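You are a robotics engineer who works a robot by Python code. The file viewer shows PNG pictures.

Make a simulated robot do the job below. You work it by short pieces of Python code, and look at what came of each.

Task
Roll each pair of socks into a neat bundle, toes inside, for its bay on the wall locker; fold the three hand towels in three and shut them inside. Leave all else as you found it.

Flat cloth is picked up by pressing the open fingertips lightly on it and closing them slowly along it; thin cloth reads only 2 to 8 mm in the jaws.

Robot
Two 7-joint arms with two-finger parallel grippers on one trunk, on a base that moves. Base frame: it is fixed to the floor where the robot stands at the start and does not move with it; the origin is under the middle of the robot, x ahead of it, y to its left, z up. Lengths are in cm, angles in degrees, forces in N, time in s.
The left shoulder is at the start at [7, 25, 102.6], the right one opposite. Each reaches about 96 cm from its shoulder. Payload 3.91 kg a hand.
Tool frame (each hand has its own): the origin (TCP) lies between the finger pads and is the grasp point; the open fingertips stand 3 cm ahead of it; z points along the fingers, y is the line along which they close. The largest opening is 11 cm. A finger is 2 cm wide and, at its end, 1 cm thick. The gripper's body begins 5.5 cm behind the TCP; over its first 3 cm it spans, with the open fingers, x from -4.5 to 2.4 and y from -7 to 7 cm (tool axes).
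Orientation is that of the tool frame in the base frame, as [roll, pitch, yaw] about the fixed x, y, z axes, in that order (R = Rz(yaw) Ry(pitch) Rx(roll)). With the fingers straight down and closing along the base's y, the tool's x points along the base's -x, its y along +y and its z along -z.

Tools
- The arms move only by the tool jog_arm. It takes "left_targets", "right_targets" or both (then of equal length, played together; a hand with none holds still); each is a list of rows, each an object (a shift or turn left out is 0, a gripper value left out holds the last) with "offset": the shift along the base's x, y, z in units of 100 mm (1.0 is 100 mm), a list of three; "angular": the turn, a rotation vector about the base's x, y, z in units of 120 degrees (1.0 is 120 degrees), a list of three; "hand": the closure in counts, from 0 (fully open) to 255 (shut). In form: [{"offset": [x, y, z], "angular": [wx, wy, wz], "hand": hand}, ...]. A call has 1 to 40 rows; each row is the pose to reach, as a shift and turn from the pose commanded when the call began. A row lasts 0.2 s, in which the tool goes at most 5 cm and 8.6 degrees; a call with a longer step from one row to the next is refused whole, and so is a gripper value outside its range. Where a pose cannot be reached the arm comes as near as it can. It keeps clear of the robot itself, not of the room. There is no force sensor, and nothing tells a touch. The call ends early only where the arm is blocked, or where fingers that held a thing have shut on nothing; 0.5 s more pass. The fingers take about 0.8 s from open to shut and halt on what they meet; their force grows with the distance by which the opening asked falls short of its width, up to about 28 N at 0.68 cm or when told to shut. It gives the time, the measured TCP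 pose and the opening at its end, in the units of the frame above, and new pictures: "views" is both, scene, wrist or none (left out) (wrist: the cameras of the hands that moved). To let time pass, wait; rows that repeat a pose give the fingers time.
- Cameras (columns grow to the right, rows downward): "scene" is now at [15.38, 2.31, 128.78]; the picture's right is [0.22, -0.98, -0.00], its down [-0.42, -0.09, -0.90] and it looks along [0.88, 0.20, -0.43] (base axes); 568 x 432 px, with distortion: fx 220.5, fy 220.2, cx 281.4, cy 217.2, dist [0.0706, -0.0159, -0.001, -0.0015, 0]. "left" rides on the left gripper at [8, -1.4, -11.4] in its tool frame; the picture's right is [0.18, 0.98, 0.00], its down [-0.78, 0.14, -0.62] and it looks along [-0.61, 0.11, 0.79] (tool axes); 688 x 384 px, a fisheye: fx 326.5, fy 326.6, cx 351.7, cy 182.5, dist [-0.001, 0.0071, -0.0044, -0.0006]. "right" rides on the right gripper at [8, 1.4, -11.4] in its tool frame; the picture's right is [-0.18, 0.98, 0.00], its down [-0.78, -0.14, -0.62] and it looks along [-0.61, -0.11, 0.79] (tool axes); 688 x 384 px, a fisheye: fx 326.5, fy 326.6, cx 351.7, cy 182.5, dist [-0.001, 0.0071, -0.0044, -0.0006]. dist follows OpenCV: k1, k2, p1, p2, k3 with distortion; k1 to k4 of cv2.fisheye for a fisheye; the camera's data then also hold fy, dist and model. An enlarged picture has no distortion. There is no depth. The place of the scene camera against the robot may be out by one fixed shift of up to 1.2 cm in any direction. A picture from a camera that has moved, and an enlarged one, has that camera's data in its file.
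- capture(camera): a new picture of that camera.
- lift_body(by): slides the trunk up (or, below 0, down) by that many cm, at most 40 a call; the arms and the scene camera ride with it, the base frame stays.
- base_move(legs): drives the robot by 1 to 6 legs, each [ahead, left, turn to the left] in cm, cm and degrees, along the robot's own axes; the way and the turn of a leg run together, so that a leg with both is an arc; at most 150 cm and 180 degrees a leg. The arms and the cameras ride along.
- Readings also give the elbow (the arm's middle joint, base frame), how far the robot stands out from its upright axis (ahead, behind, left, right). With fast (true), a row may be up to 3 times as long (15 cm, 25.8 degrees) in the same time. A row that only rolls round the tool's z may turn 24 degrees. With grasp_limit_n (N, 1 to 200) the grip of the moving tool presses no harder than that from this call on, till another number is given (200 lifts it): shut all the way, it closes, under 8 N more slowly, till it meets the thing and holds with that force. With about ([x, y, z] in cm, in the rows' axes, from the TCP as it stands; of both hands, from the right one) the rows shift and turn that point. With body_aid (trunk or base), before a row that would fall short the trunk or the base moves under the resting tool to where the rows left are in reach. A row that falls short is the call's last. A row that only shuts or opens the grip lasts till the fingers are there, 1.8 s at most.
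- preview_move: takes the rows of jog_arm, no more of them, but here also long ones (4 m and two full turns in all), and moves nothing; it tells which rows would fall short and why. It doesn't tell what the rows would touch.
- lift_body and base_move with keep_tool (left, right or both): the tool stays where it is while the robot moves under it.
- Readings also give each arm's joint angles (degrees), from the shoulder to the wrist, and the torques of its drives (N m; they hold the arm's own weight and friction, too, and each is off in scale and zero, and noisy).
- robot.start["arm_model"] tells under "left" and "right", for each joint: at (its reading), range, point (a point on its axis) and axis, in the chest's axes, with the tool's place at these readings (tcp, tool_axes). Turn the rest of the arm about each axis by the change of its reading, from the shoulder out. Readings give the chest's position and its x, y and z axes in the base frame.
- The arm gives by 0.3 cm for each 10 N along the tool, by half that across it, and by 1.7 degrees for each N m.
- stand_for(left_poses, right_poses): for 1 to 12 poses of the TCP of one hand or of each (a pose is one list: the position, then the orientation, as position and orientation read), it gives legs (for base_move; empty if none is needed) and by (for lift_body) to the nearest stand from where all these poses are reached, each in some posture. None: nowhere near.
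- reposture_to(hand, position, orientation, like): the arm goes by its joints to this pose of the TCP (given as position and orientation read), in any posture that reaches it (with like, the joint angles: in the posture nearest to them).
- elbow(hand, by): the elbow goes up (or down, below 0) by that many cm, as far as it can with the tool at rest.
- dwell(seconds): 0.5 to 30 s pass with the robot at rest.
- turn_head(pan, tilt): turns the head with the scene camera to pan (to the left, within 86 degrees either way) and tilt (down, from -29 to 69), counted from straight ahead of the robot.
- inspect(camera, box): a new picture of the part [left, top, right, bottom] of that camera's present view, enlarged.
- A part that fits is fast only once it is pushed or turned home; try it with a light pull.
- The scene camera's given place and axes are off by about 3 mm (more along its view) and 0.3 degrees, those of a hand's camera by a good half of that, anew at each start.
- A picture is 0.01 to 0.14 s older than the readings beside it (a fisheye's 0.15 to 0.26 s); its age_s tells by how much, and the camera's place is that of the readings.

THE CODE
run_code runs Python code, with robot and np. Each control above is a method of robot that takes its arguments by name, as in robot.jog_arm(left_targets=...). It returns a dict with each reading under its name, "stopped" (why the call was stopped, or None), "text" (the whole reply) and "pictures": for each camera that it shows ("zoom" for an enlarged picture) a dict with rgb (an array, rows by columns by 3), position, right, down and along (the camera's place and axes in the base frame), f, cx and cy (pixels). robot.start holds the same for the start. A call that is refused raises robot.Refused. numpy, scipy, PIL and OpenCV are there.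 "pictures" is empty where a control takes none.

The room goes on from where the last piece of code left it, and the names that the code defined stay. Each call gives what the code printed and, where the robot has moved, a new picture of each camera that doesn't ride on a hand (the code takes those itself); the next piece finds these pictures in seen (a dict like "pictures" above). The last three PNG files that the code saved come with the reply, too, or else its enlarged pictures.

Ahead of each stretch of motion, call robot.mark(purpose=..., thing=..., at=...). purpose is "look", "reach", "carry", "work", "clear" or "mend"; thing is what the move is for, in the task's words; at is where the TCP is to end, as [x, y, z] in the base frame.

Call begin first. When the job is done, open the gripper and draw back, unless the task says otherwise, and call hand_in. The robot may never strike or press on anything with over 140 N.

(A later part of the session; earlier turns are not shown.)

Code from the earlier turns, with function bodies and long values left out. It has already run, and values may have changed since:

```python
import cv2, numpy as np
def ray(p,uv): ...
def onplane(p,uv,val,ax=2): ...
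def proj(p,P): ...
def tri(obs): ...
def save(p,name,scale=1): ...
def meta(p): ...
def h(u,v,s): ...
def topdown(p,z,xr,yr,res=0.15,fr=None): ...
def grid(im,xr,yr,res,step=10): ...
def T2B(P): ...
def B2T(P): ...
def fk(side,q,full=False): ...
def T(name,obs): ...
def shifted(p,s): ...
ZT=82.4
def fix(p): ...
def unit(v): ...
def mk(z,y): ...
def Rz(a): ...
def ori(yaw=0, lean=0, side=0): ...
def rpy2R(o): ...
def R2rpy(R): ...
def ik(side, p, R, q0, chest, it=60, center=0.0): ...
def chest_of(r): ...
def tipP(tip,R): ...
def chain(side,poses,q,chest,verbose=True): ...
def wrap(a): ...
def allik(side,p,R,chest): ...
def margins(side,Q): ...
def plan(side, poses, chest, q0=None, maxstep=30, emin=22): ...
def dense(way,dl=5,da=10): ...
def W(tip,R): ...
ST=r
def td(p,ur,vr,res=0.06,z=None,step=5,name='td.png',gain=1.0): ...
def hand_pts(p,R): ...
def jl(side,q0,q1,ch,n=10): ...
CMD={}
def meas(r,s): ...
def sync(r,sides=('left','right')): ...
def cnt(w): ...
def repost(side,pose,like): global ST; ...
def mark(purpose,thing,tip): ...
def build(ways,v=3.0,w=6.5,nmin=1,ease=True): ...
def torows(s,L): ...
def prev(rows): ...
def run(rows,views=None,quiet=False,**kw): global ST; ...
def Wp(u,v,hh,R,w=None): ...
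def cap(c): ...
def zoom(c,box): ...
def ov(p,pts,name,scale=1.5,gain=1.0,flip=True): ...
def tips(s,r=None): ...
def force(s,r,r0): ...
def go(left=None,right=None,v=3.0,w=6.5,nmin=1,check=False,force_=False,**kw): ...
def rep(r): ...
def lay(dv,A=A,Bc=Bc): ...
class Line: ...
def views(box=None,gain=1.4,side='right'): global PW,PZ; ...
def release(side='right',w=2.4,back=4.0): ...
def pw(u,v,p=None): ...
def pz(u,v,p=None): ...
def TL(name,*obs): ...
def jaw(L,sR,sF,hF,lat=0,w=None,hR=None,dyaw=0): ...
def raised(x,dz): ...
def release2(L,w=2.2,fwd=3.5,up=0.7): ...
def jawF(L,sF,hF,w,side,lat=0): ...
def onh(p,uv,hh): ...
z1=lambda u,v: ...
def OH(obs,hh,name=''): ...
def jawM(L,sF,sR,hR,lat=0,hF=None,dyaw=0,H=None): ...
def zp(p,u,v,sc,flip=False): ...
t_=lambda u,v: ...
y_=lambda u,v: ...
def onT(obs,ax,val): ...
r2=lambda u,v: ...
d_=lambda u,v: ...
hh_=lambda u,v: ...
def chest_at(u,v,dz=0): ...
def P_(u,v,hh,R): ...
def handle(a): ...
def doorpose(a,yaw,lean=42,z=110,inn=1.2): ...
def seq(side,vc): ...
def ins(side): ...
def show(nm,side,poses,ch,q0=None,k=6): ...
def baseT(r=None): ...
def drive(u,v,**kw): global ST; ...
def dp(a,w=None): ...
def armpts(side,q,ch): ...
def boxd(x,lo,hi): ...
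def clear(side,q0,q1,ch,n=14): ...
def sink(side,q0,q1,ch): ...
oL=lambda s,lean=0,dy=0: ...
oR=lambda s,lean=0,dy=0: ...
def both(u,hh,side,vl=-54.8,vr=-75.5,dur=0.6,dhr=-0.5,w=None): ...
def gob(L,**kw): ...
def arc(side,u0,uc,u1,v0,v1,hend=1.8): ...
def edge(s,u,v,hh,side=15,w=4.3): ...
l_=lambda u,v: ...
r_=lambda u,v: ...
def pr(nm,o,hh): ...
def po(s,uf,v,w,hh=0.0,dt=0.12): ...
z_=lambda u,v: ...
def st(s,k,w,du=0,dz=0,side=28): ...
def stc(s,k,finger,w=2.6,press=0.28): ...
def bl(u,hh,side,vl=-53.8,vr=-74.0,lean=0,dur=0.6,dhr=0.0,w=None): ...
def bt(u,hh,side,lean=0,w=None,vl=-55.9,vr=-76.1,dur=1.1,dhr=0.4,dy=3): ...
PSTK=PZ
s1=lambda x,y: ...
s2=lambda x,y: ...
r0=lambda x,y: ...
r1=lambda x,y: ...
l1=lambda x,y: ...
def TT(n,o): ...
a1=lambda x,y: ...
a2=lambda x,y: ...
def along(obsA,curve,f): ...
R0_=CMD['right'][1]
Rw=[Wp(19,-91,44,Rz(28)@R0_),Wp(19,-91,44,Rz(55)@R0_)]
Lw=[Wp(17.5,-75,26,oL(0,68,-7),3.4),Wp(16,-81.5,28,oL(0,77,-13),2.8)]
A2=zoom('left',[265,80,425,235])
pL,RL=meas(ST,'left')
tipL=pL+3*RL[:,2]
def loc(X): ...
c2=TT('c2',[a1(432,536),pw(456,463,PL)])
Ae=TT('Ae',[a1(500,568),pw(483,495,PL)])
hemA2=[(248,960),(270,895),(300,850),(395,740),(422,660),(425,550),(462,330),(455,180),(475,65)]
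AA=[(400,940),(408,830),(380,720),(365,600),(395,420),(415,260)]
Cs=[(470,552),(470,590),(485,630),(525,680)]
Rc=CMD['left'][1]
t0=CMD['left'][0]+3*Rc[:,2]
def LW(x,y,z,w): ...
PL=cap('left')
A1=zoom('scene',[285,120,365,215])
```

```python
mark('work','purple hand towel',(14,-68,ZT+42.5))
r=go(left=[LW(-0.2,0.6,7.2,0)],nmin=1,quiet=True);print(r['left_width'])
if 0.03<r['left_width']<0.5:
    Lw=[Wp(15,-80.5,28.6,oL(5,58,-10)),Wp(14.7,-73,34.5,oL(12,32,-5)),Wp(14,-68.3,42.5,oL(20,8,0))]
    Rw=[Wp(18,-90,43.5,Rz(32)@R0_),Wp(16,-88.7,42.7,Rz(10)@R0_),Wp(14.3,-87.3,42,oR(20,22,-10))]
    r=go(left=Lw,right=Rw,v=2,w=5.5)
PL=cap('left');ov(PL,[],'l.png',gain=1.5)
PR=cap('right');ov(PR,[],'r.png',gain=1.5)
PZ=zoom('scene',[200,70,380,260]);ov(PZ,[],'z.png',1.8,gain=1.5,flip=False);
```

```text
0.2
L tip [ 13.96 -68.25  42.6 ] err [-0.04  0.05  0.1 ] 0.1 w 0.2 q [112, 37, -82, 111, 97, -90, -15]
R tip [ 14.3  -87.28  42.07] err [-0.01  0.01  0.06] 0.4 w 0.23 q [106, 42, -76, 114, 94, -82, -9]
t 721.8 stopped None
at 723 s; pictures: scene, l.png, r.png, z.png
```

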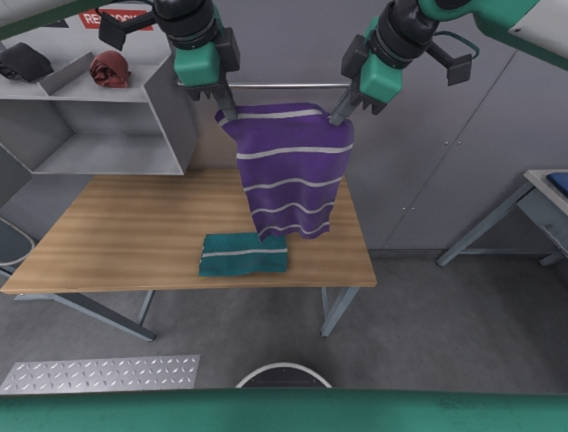

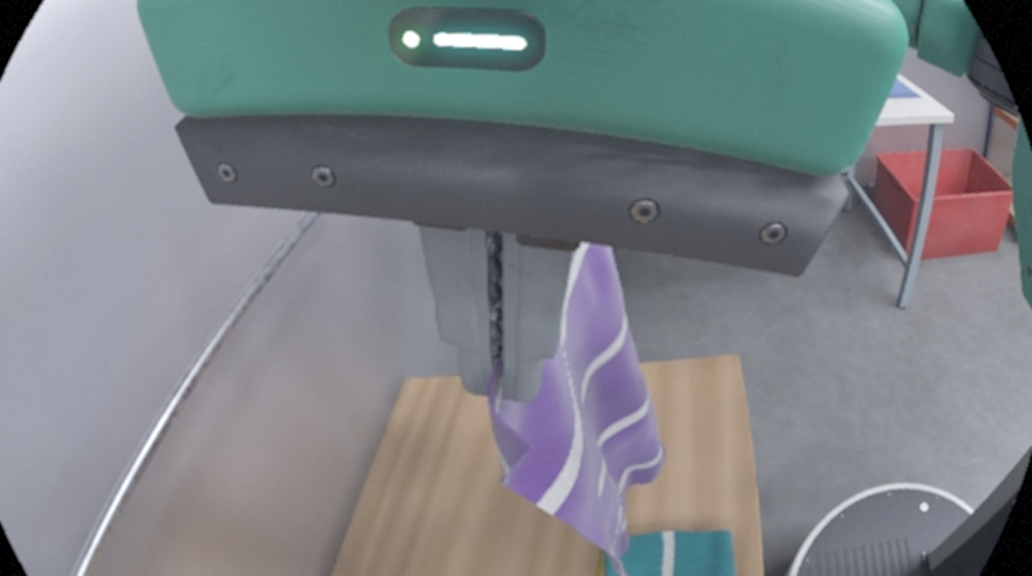

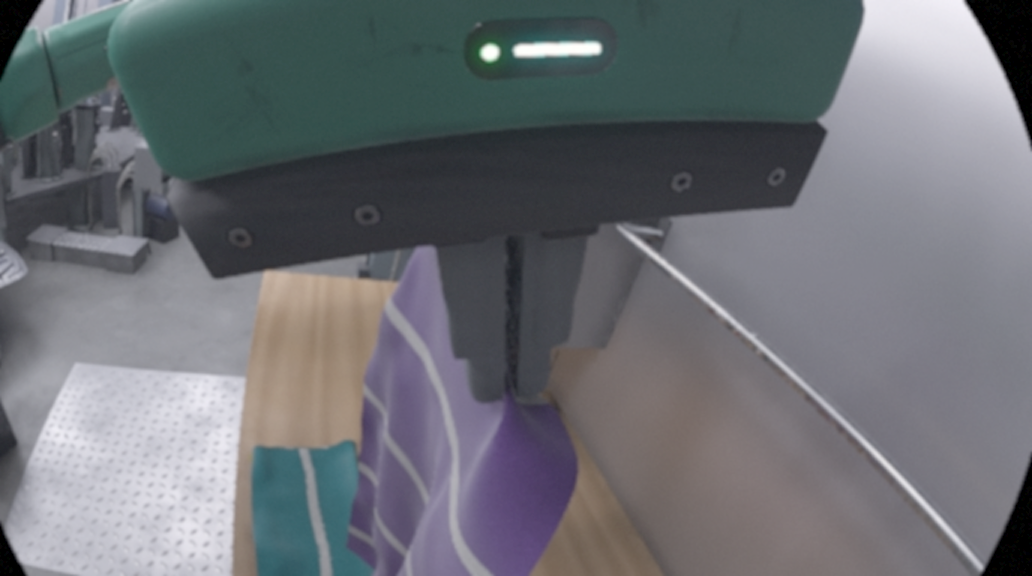

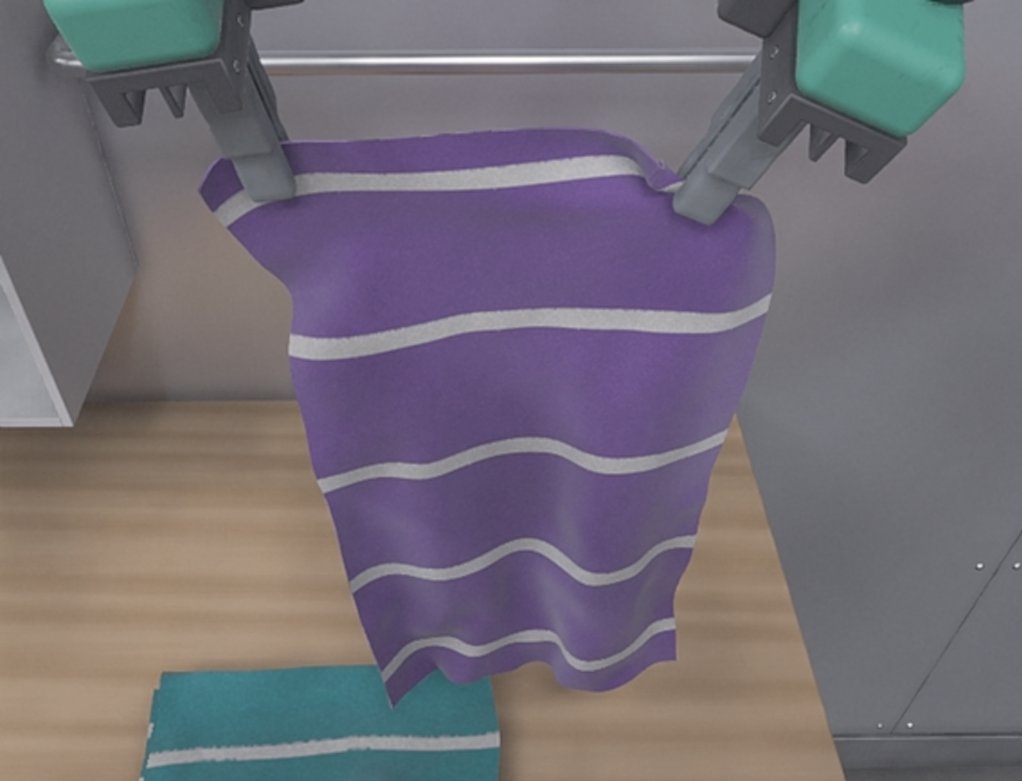

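```python
z_=lambda x,y:zp(PZ,x,y,1.8)
for nm,(x,y) in dict(c2=(198,190),AL=(222,220),BL=(290,346),CL=(323,487),DL=(353,587),EL=(385,678),hL=(393,708),BR=(770,302),CR=(722,438),DR=(695,541),ER=(675,624),hR=(676,659),BM=(530,318),AM=(480,178),AR=(620,165),hM=(545,661),hM2=(600,692),tL=(270,197),tR=(695,215)).items():
    print(nm,np.round(onT(z_(x,y),0,14.3)-[0,0,ZT],1))
B1=zoom('scene',[190,218,300,290]);td(B1,(0,24),(-84,-46),res=0.05,z=ZT+1.8,name='td.png',gain=1.2)
B2=zoom('right',[270,0,480,150]);ov(B2,[],'r.png',1.2,gain=1.6)
B3=zoom('scene',[300,85,370,145]);ov(B3,[],'z2.png',1.5,gain=1.6,flip=False);
```

```text
c2 [ 14.3 -64.5  42.7]
AL [ 14.3 -65.3  41.2]
BL [ 14.3 -67.4  34.4]
CL [ 14.3 -67.8  24.4]
DL [ 14.3 -68.7  15.1]
EL [ 14.3 -70.1   4.4]
hL [ 14.3 -70.4   0.2]
BR [ 14.3 -91.8  36.8]
CR [ 14.3 -91.2  28. ]
DR [ 14.3 -91.2  19.5]
ER [ 14.3 -91.3  10.8]
hR [ 14.3 -92.1   6.6]
BM [ 14.3 -79.8  36. ]
AM [ 14.3 -77.2  43.1]
AR [ 14.3 -83.4  43.7]
hM [ 14.3 -82.3   6.4]
hM2 [ 14.3 -86.8   2.3]
tL [ 14.3 -67.7  42.3]
tR [ 14.3 -87.2  41.4]
at 725 s; pictures: td.png, r.png, z2.png
```

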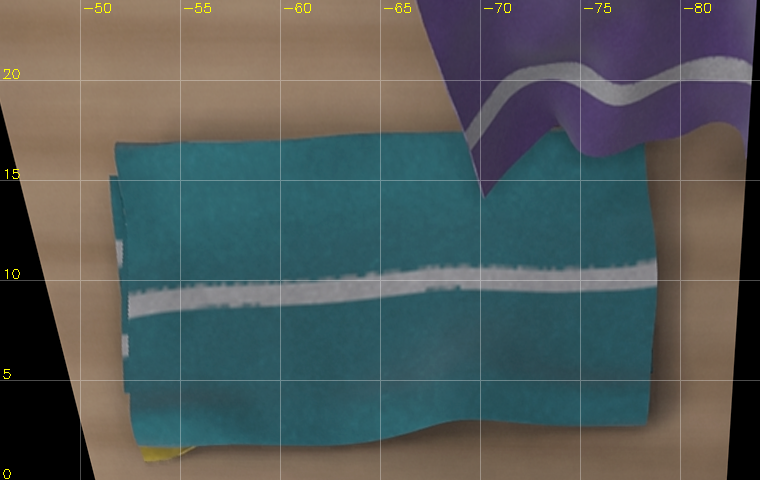

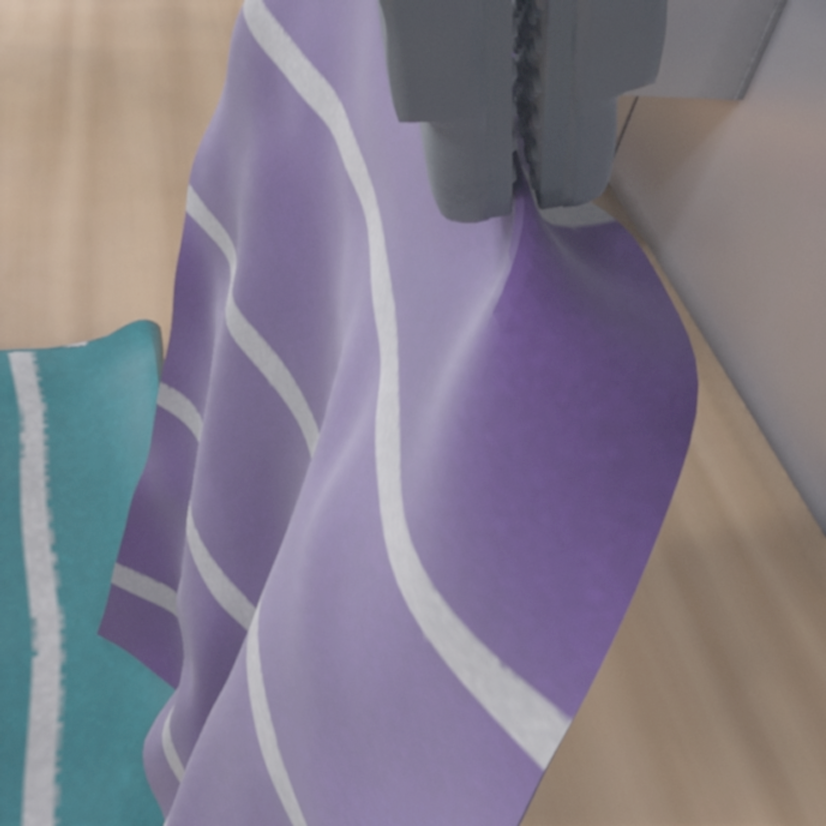

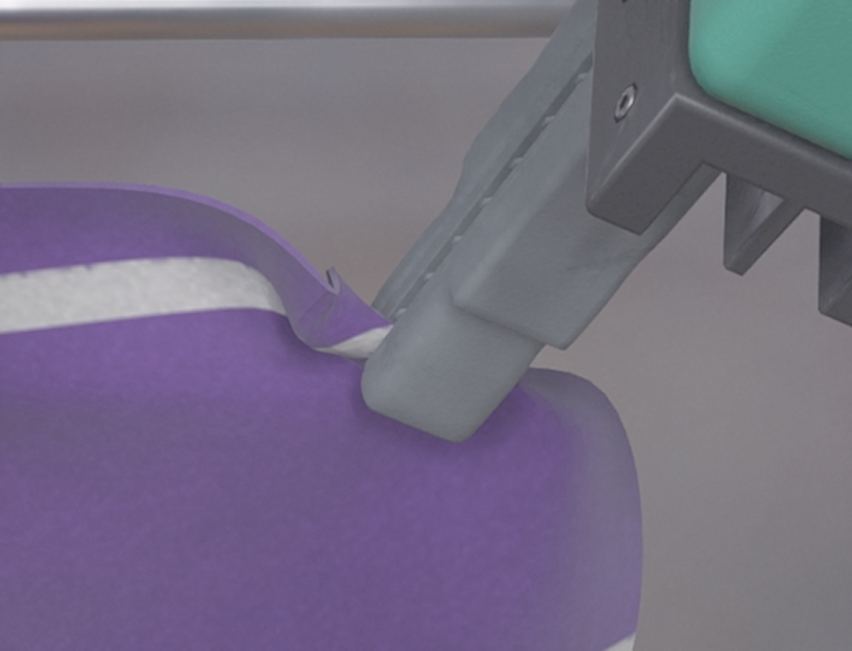

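```python
mark('reach','purple hand towel',(13,-84,ZT+29))
Lw=[Wp(13.5,-68.6,46.5,oL(20,2)),Wp(13,-69,49,oL(20,-6)),Wp(13,-69,49,oL(20,-10)),Wp(13,-69,49,oL(20,-10)),Wp(13,-69,49,oL(20,-10))]
Rw=[Wp(13.8,-85.3,38.5,oR(15,36,-7),0),Wp(13.3,-80,34.5,oR(8,52,-3),0),Wp(13,-76.5,32.5,oR(3,66,0),0),Wp(13,-77.5,32,oR(1,70,0),2.8),Wp(13,-84,29.5,oR(0,76,0),2.8)]
r=go(left=Lw,right=Rw,v=[2,2,1.6,0.4,1.6],w=5.5,nmin=[1,1,1,3,1])
robot.dwell(seconds=1.0)
PR=cap('right');ov(PR,[],'r.png',gain=1.5)
PZ=zoom('scene',[200,40,380,240]);ov(PZ,[],'z.png',1.8,gain=1.5,flip=False)
PL=cap('left');ov(PL,[],'l.png',gain=1.5);
```

```text
L tip [ 13.05 -68.95  49.03] err [0.06 0.05 0.03] 0.1 w 0.2 q [127, 26, -92, 101, 104, -103, -14]
R tip [ 13.03 -83.92  29.49] err [ 0.02  0.08 -0.01] 0.1 w 2.84 q [56, 50, -56, 111, 128, -46, -56]
t 729.0 stopped None
at 731 s; pictures: scene, r.png, z.png, l.png
```

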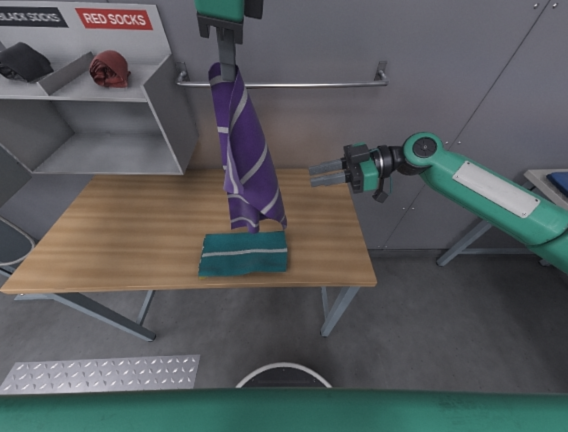

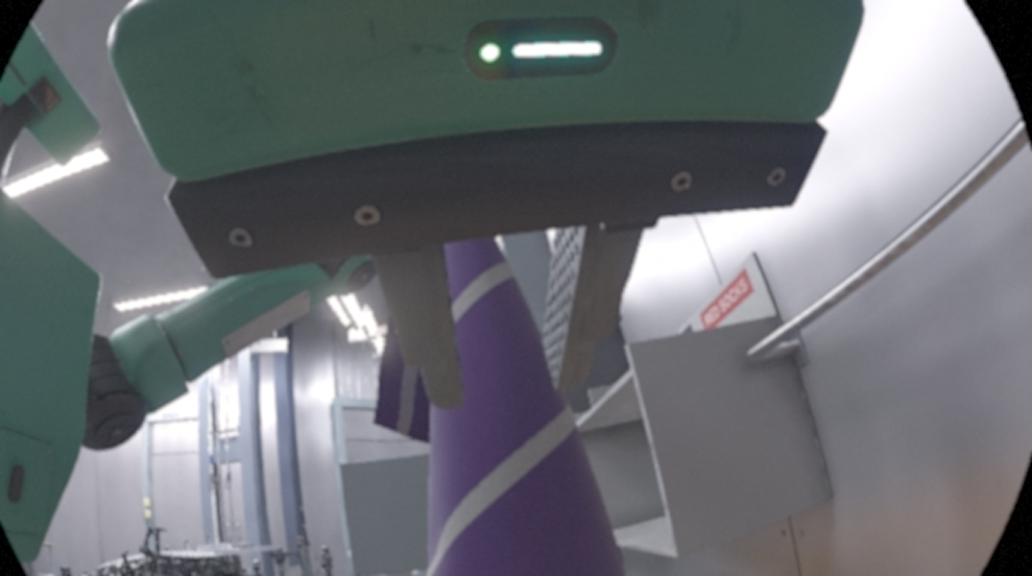

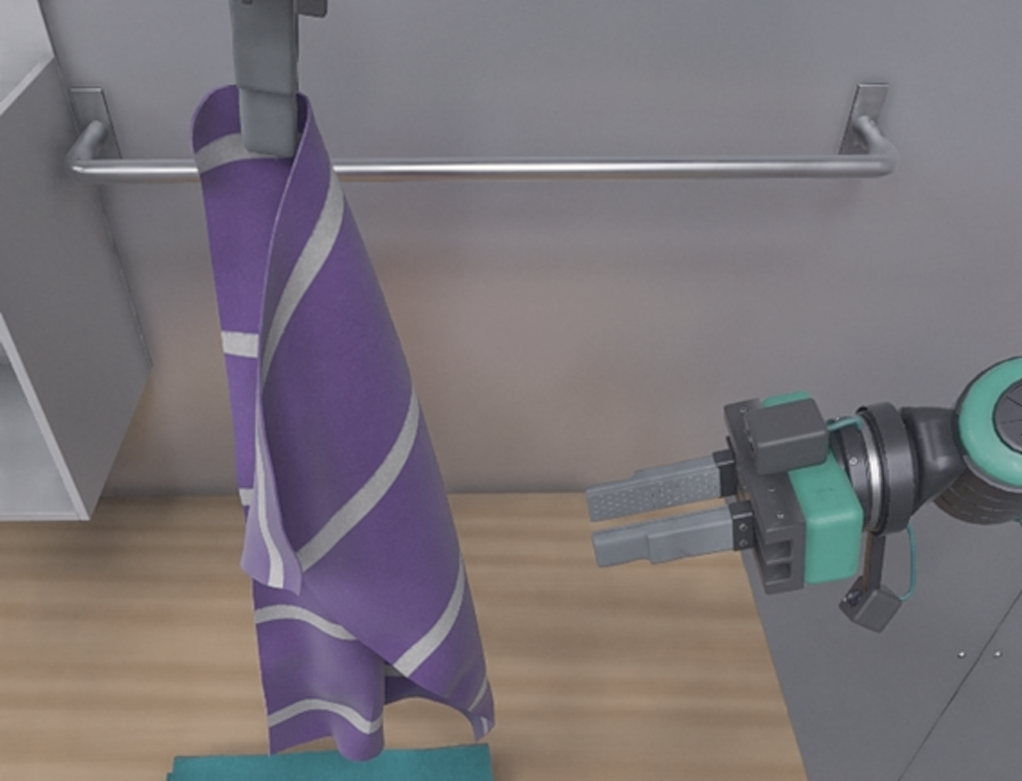

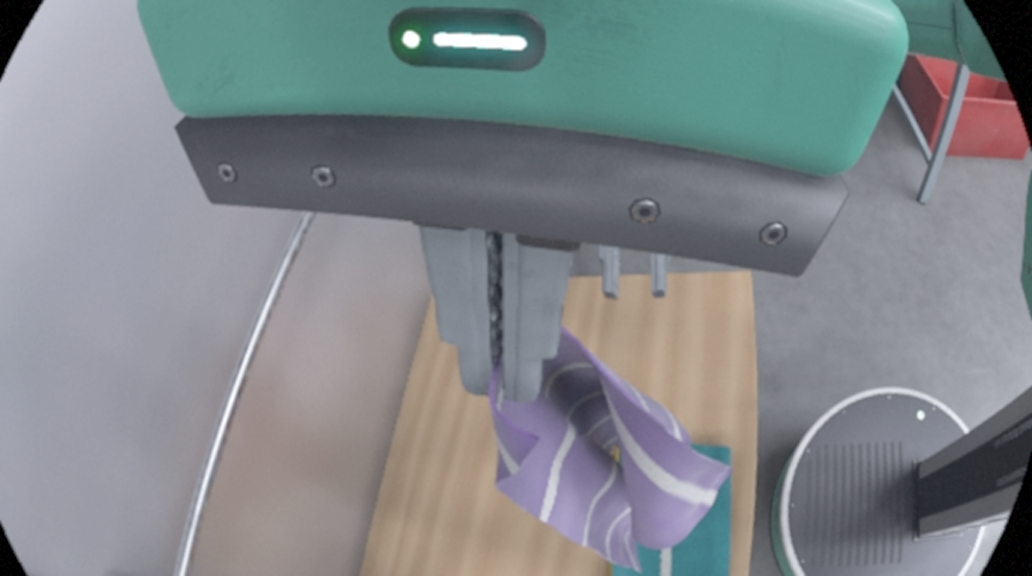

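```python
A1=zoom('scene',[205,140,275,210]);ov(A1,[],'z.png',1.5,gain=1.6,flip=False)
A2=zoom('right',[385,70,465,180]);ov(A2,[],'r.png',1.2,gain=2.0)
A3=zoom('left',[180,0,340,170]);ov(A3,[],'l.png',1.2,gain=1.2)
c1=TT('c1',[z_(242,568),pw(375,423,PR),pw(730,467,PL)]);Ae=TT('Ae',[z_(275,585),pw(402,432,PR),pw(706,498,PL)])
```

```text
c1 [  5.2 -67.3  32.9] [1.69, 1.07, 1.88]
Ae [  6.6 -67.   31.2] [0.35, 0.61, 0.66]
at 734 s; pictures: z.png, r.png, l.png
```

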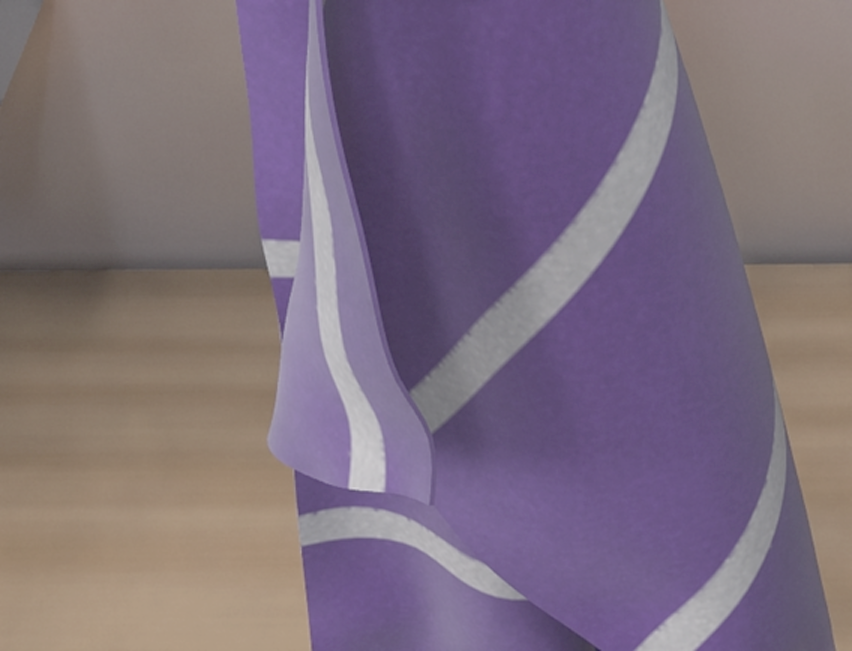

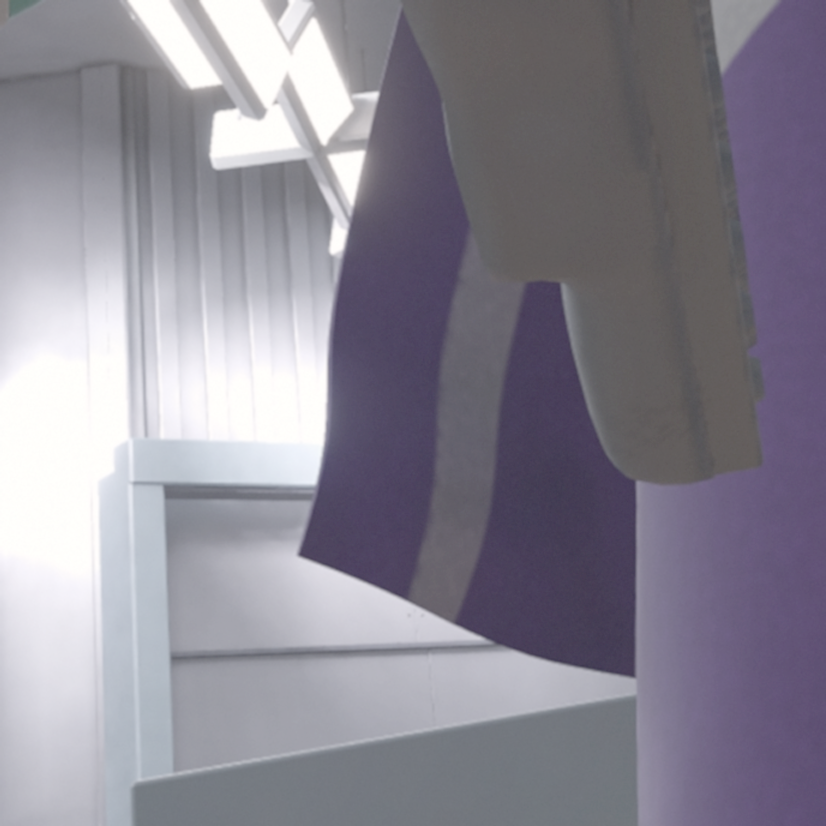

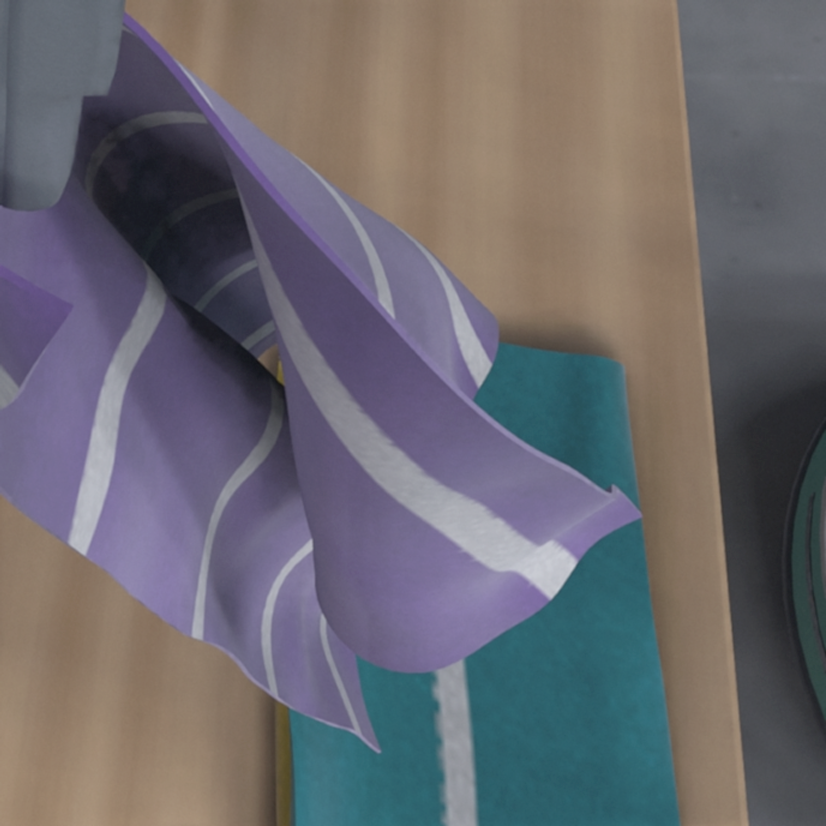

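```python
a1=lambda x,y:zp(A1,x,y,1.5);a2=lambda x,y:zp(A2,x,y,1.2,1);a3=lambda x,y:zp(A3,x,y,1.2,1)
c1=TT('c1',[a1(432,503),a2(298,554),a3(641,515)]);Ae=TT('Ae',[a1(367,490),a2(432,608),a3(563,580)])
hs=[(432,503),(432,440),(395,370),(370,290),(345,170),(322,0)]
for o in [a2(322,460),a2(330,340),a2(355,200),a2(400,20)]: along(o,hs,a1)
As=[(367,490),(367,440),(335,370),(322,290),(312,150)]
for o in [a2(462,510),a2(470,400),a2(495,290)]: along(o,As,a1)
TT('left bend',[a1(270,445),a3(390,668)])
```

```text
c1 [  5.  -68.3  31.8] [0.69, 0.27, 0.74]
Ae [  6.4 -66.7  31. ] [0.54, 0.35, 0.58]
[  5.7 -69.   33. ] 0.02 [432. 440.]
[  5.8 -68.5  34.8] 0.01 [395. 370.]
[  6.3 -68.2  37. ] 0.0 [366.25 272.  ]
[  7.1 -68.1  39.8] 0.03 [339.25 127.5 ]
[  7.3 -67.1  32.5] 0.01 [352.6 408.5]
[  7.5 -66.9  34.1] 0.01 [331.1 346. ]
[  8.  -66.9  35.7] 0.01 [320.5 269. ]
left bend [  9.8 -64.1  29. ] [0.11, 0.11]
at 734 s; pictures: none, as the robot has not moved
```

```python
mark('reach','purple hand towel',(12.4,-76,ZT+35.3))
RL0=CMD['left'][1]
Lw=[Wp(17,-69,49,Rz(16)@RL0),Wp(20,-69,49,Rz(30)@RL0)]
Rw=[Wp(12,-81,33,oR(2,75,-9),3.0),Wp(12.3,-76.5,35.3,oR(5,74,-17),3.2)]
r=go(left=Lw,right=Rw,v=1.0,w=4)
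robot.dwell(seconds=1.5)
PR=cap('right');ov(PR,[],'r.png',gain=1.8)
A1=zoom('scene',[215,110,305,200]);ov(A1,[],'z.png',1.5,gain=1.6,flip=False)
PL=cap('left');ov(PL,[],'l.png',gain=1.3);
```

```text
L tip [ 20.03 -68.97  49.04] err [0.03 0.02 0.03] 0.3 w 0.2 q [131, 15, -106, 82, 109, -104, 1]
R tip [ 12.29 -76.47  35.33] err [0.   0.03 0.03] 0.2 w 3.15 q [76, 47, -73, 124, 80, -26, 1]
t 737.2 stopped None
at 739 s; pictures: scene, r.png, z.png, l.png
```

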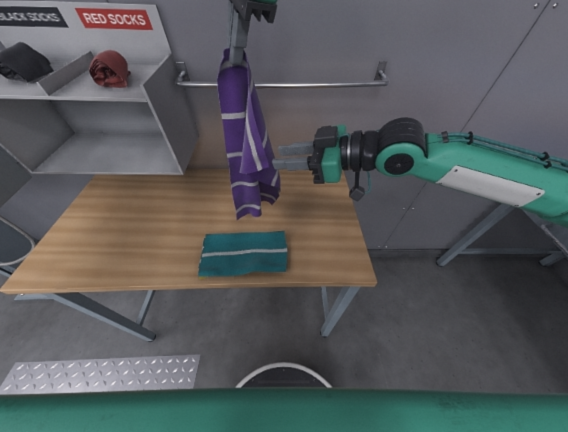

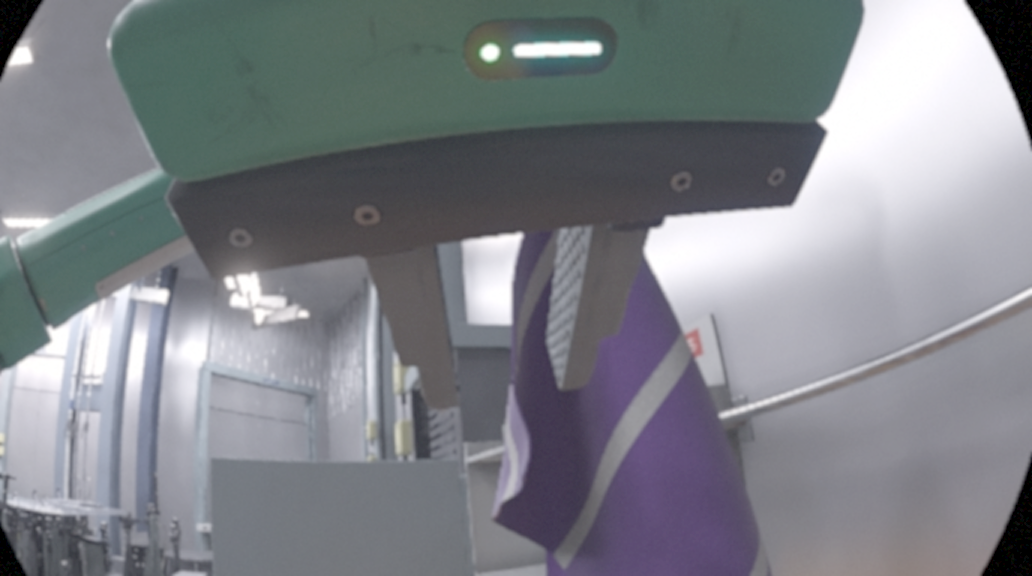

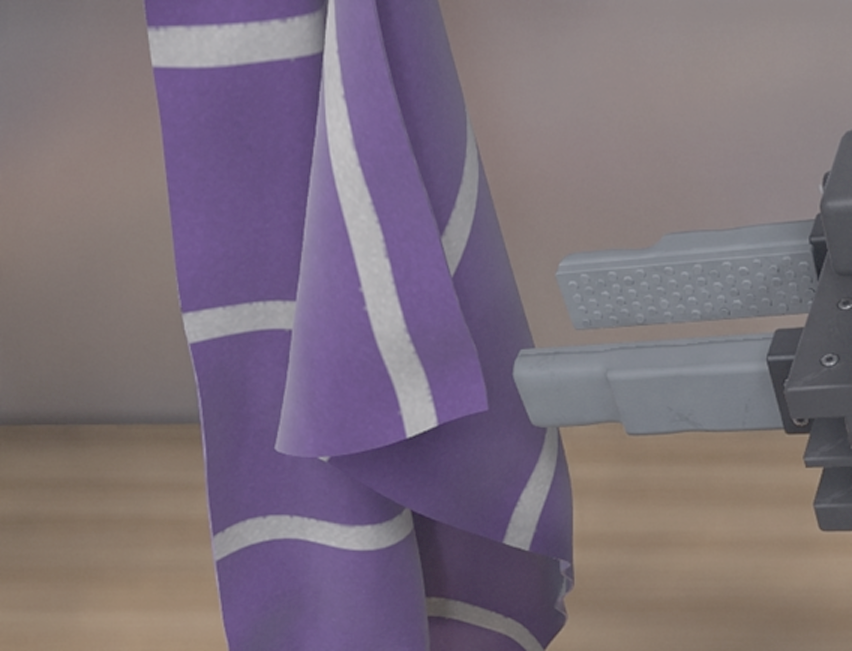

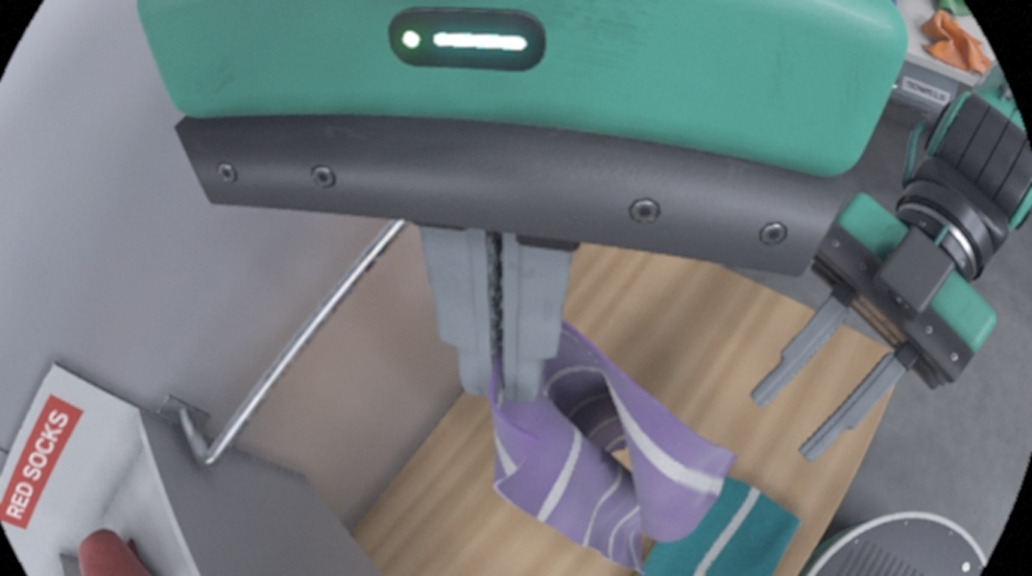

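```python
pR,RR=meas(ST,'right');tipR=pR+3*RR[:,2]
def loc(X): return np.round(RR.T@(X-tipR),2)
c1=TT('c1',[a1(487,409),pw(529,460,PR)]);print(loc(c1));c1=TT('c1',[pw(736,455,PL),pw(529,460,PR)]);print(loc(c1))
Ae=TT('Ae',[a1(422,432),pw(509,497,PR)]);print(loc(Ae));Ae=TT('Ae',[pw(715,485,PL),pw(509,497,PR)]);print(loc(Ae))
hemR=[(529,460),(528,430),(520,410),(511,385),(512,340),(515,280),(525,235)]
for o in [a1(478,355),a1(455,290),a1(435,215),a1(410,130)]: print('hem',loc(along(o,hemR,lambda x,y:pw(x,y,PR))))
AR_=[(509,497),(516,470),(510,445),(505,425),(511,400)]
for o in [a1(408,380),a1(385,310)]: print('A',loc(along(o,AR_,lambda x,y:pw(x,y,PR))))
print('B',loc(TT('B',[a1(455,255),pw(640,410,PR)])))
for sg in(-1,1): print((proj(A1,T2B(tipR+sg*2.1*RR[:,1]))[0]+.5)*1.5-.5)
```

```text
c1 [ 13.7 -74.4  32.3] [0.44, 0.44]
[ 2.28 -0.47  3.18]
c1 [ 13.5 -74.3  32.6] [0.49, 0.49]
[ 1.99 -0.3   3.14]
Ae [ 13.7 -72.2  31.1] [0.2, 0.2]
[2.8  0.21 5.48]
Ae [ 13.6 -72.1  31.2] [0.32, 0.32]
[2.66 0.39 5.47]
[ 14.2 -74.   33.4] 0.0 [528.4 442. ]
hem [ 1.15 -0.95  3.37]
[ 13.9 -73.5  35.8] 0.0 [511. 385.]
hem [-1.33 -0.73  3.1 ]
[ 14.4 -73.   37.9] 0.02 [512. 340.]
hem [-3.48 -1.19  3.07]
[ 14.9 -72.5  40.1] 0.02 [514.1 298. ]
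hem [-5.77 -1.73  3.12]
[ 14.4 -71.8  32.3] 0.01 [515.65 471.35]
A [ 1.51 -0.43  5.73]
[ 14.4 -71.3  34.8] 0.0 [506.8 417.5]
A [-0.99 -0.51  5.49]
B [ 19.6 -73.4  34. ] [0.63, 0.63]
B [ 0.39 -5.98  5.37]
[580.26 291.37]
[537.47 386.37]
at 739 s; pictures: none, as the robot has not moved
```

```python
Rc=CMD['right'][1];t0=CMD['right'][0]+3*Rc[:,2]
mark('reach','purple hand towel',t0+Rc@np.array([-0.3,-0.7,5.5]))
r=go(right=[LW(-0.2,-0.6,2.4,3.2),LW(-0.3,-0.7,5.5,3.0),LW(-0.3,-0.7,5.5,0)],v=[1.0,0.9,1],nmin=[1,1,1])
PR=cap('right');ov(PR,[],'r.png',gain=1.8)
A1=zoom('scene',[215,110,305,200]);ov(A1,[],'z.png',1.5,gain=1.6,flip=False);
```

```text
L tip [ 20.02 -68.86  49.  ] err [ 0.03  0.12 -0.01] 0.3 w 0.2 q [131, 15, -106, 82, 109, -104, 1]
R tip [ 14.67 -71.57  34.18] err [0.04 0.02 0.04] 0.3 w 0.2 q [75, 39, -74, 118, 73, -28, 5]
t 741.2 stopped None
at 741 s; pictures: scene, r.png, z.png
```

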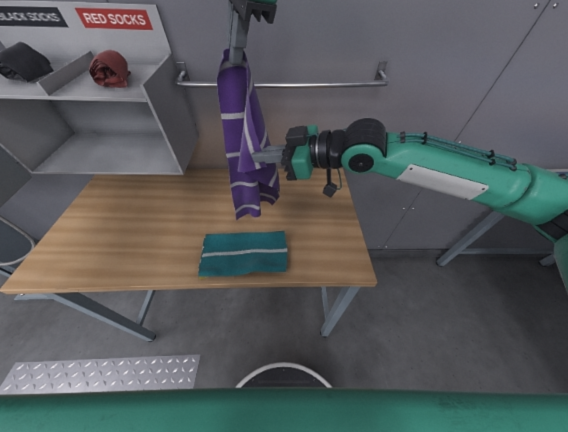

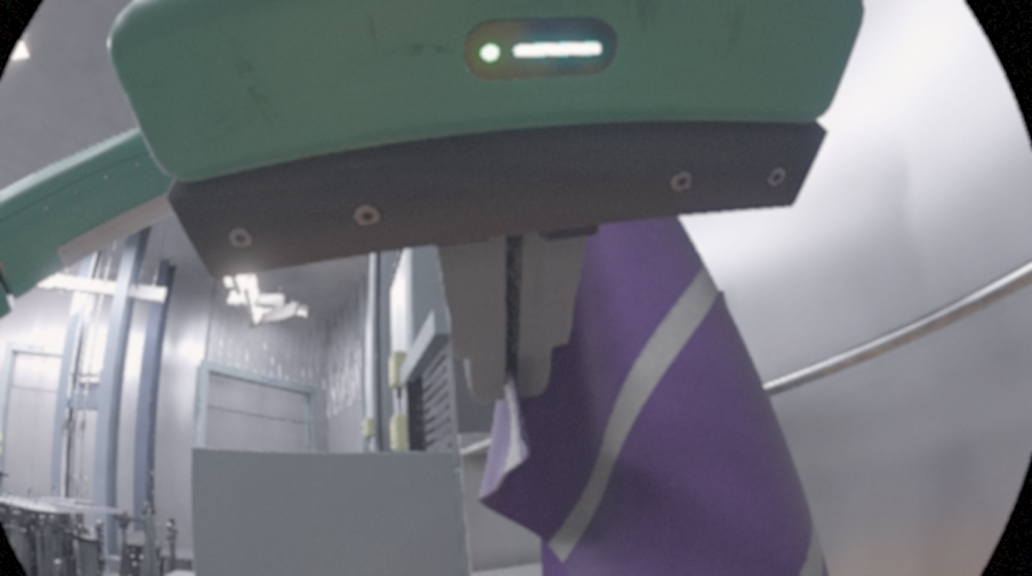

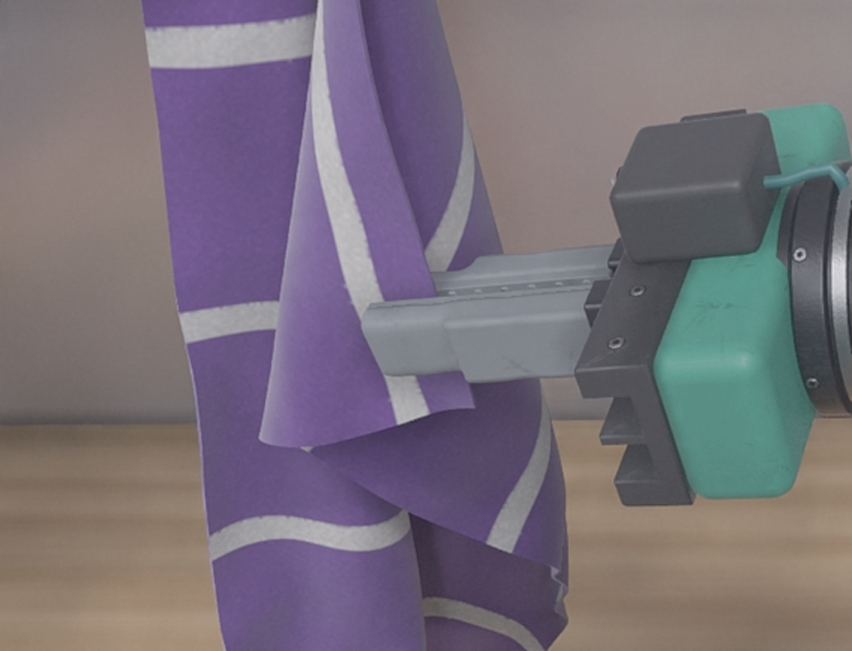

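```python
mark('carry','purple hand towel',(0,-55,ZT+42.5))
Lw=[Wp(15,-68.2,47,Rz(17)@oL(17,-5)),Wp(9,-67.6,44.5,Rz(6)@oL(14,0)),Wp(4,-67.4,42.5,oL(12,4))]
Rw=[Wp(12,-79,35.2,oR(7,52,-10)),Wp(8,-85.5,38.5,oR(10,27,-4)),Wp(4,-87.9,42.5,oR(12,4))]
r=go(left=Lw,right=Rw,v=2,w=6,quiet=True)
r=drive(-44.5,-65.4)
robot.dwell(seconds=0.8)
PL=cap('left');ov(PL,[],'l.png',gain=1.5)
PR=cap('right');ov(PR,[],'r.png',gain=1.5)
PZ=zoom('scene',[185,90,385,310]);ov(PZ,[],'z.png',1.8,gain=1.5,flip=False);
```

```text
L tip [  0.49 -54.67  42.51] err [0. 0. 0.] 0.0 w 0.2 q [128, 39, -94, 120, 114, -87, -8]
R tip [  0.54 -75.11  42.56] err [0. 0. 0.] 0.0 w 0.2 q [116, 37, -80, 119, 109, -96, -5]
t 746.2 stopped None
base [-44.26 -64.93  -0.5 ]
at 748 s; pictures: scene, l.png, r.png, z.png
```

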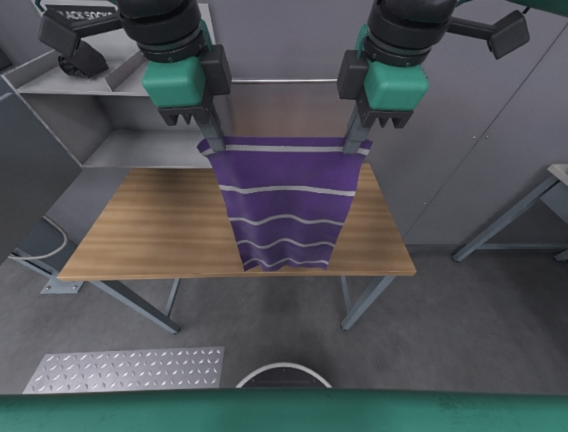

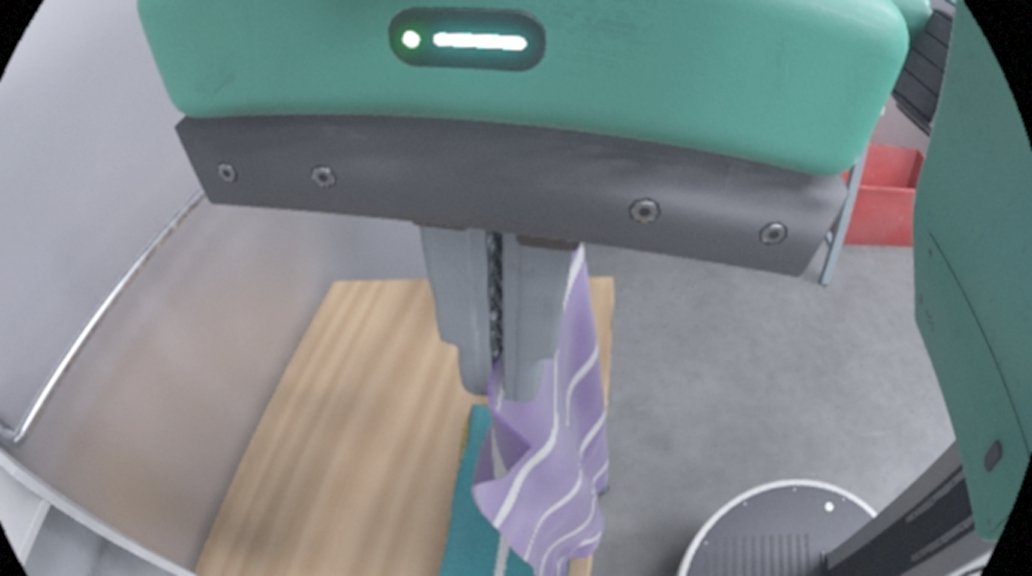

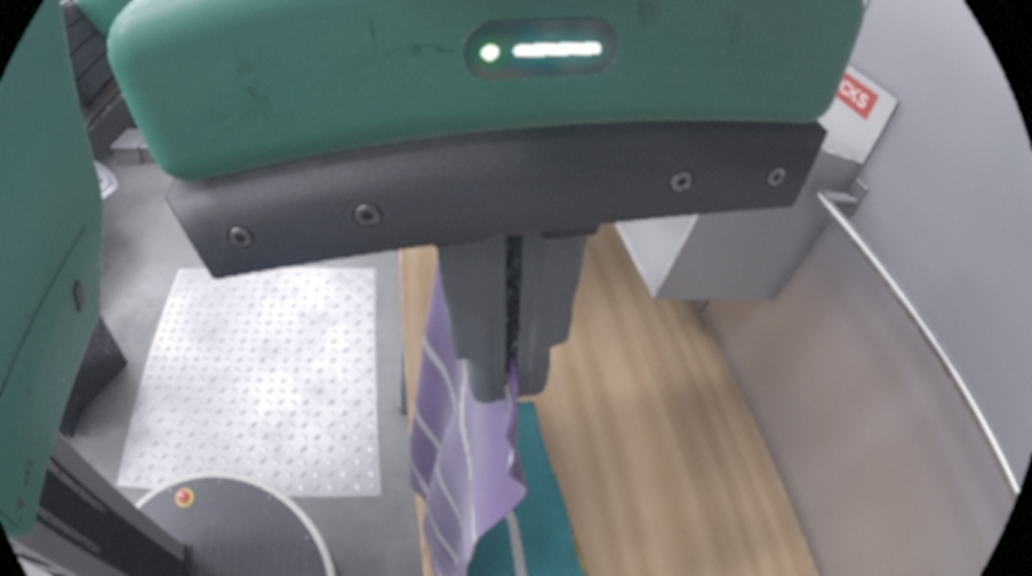

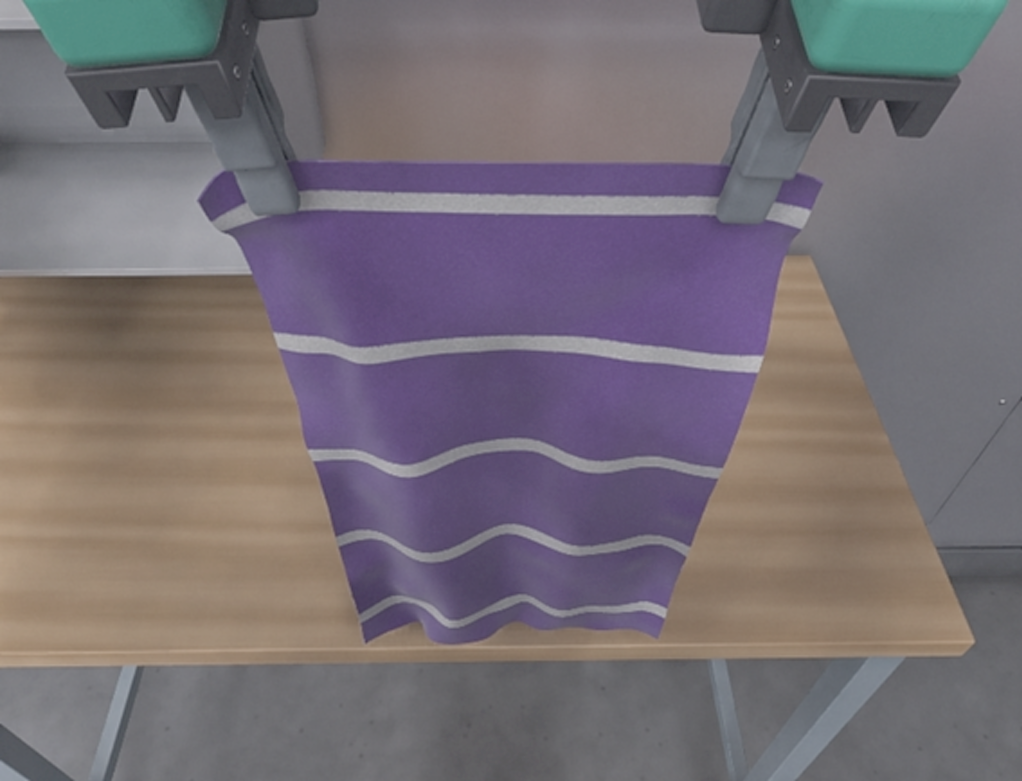

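```python
for nm,(x,y) in dict(c2=(198,202),c1=(822,184),top=(500,162),AM=(500,203),BL=(276,342),BR=(760,364),CL=(310,455),CR=(720,472),hL=(366,642),hR=(659,637),h2=(450,645),h3=(520,622),h4=(590,628),tL=(273,212),tR=(740,221)).items():
    print(nm,np.round(onT(z_(x,y),0,0.6)-[0,0,ZT],1))
PS=cap('scene')
print(onT(z_(974,641),2,ZT),onT(z_(5,653),2,ZT))
print('earlier corner', [onT(zp(PSTK,5,592,1.5),2,ZT),onT(zp(PSTK,845,587,1.5),2,ZT)])
pr('stack right far (L cam)',pw(472,406,PL),2);pr('stack left far (R cam)',pw(534,404,PR),2);pr('table FL',pw(399,250,PR),0)
C1=zoom('scene',[40,240,110,300]);ov(C1,[(0,0.7,ZT)],'z.png',1.2,flip=False)
C2=zoom('scene',[380,240,440,300]);ov(C2,[(0,-106,ZT)],'z2.png',1.2,flip=False);
```

```text
c2 [  0.6 -51.1  42.9]
c1 [  0.6 -78.4  43.6]
top [  0.6 -64.4  44.7]
AM [  0.6 -64.4  42.8]
BL [  0.6 -52.7  34.6]
BR [  0.6 -78.5  32.8]
CL [  0.6 -52.8  25.3]
CR [  0.6 -78.3  23.3]
hL [  0.6 -53.    0.2]
hR [  0.6 -78.    0.6]
h2 [  0.6 -60.2  -0.5]
h3 [  0.6 -66.1   3.6]
h4 [  0.6 -72.    2.4]
tL [  0.6 -54.3  42.4]
tR [  0.6 -75.3  41.8]
[   0.29 -105.06   82.4 ] [ -0.03 -22.51  82.4 ]
earlier corner [array([  0.33, -48.73,  82.4 ]), array([  0.25, -81.74,  82.4 ])]
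stack right far (L cam) [ 16.9 -77.1]
stack left far (R cam) [ 17.3 -52.5]
table FL [  0.8 -19.8]
at 751 s; pictures: z.png, z2.png
```

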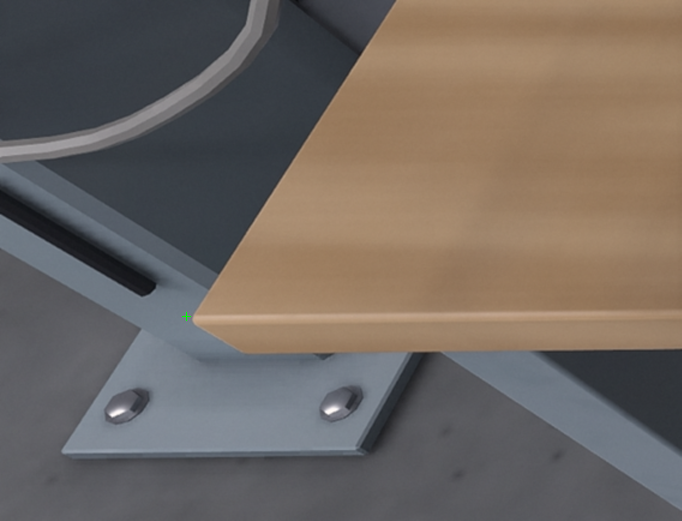

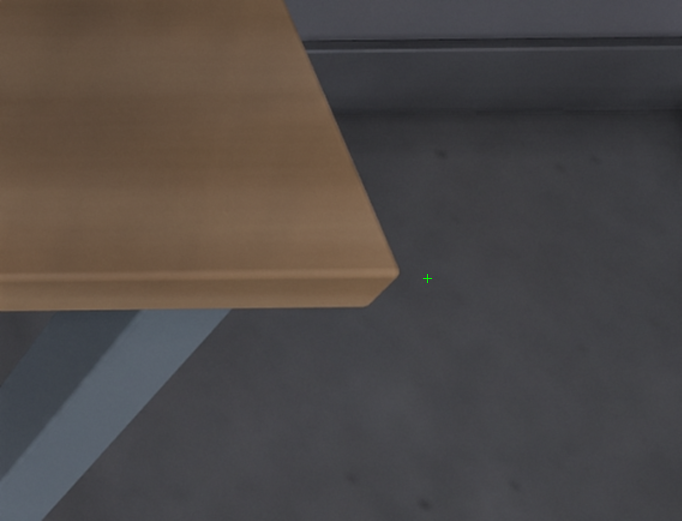

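```python
def bp(u,hh,side,lean=4,dur=0.5,vl=-54.9,vr=-75.4,dhr=0.2,dy=1.5,leanL=None):
    return Wp(u-dur/2,vl,hh,oL(side,lean if leanL is None else leanL,dy)),Wp(u+dur/2,vr,hh+dhr,oR(side,lean,dy))
mark('work','purple hand towel',(16.8,-54.9,ZT+26.3))
r=gob([bp(0,39.6,12),bp(2,38.8,12),bp(4.8,38.4,11),bp(7.5,36.5,10),bp(12,32,8),bp(17,26.8,5)],v=[0.9,0.7,0.7,0.8,1.1,1.1])
PL=cap('left');ov(PL,[],'l.png',gain=1.5)
PR=cap('right');ov(PR,[],'r.png',gain=1.5)
PZ=zoom('scene',[215,170,355,290]);ov(PZ,[],'z.png',1.8,gain=1.5,flip=False);
```

```text
L tip [ 16.67 -55.01  26.77] err [-0.08 -0.1  -0.03] 0.3 w 0.2 q [109, 32, -104, 98, 102, -78, -24]
R tip [ 17.18 -75.32  26.95] err [-0.08  0.08 -0.05] 0.2 w 0.2 q [99, 31, -91, 96, 95, -87, -27]
t 756.7 stopped None
at 757 s; pictures: scene, l.png, r.png, z.png
```

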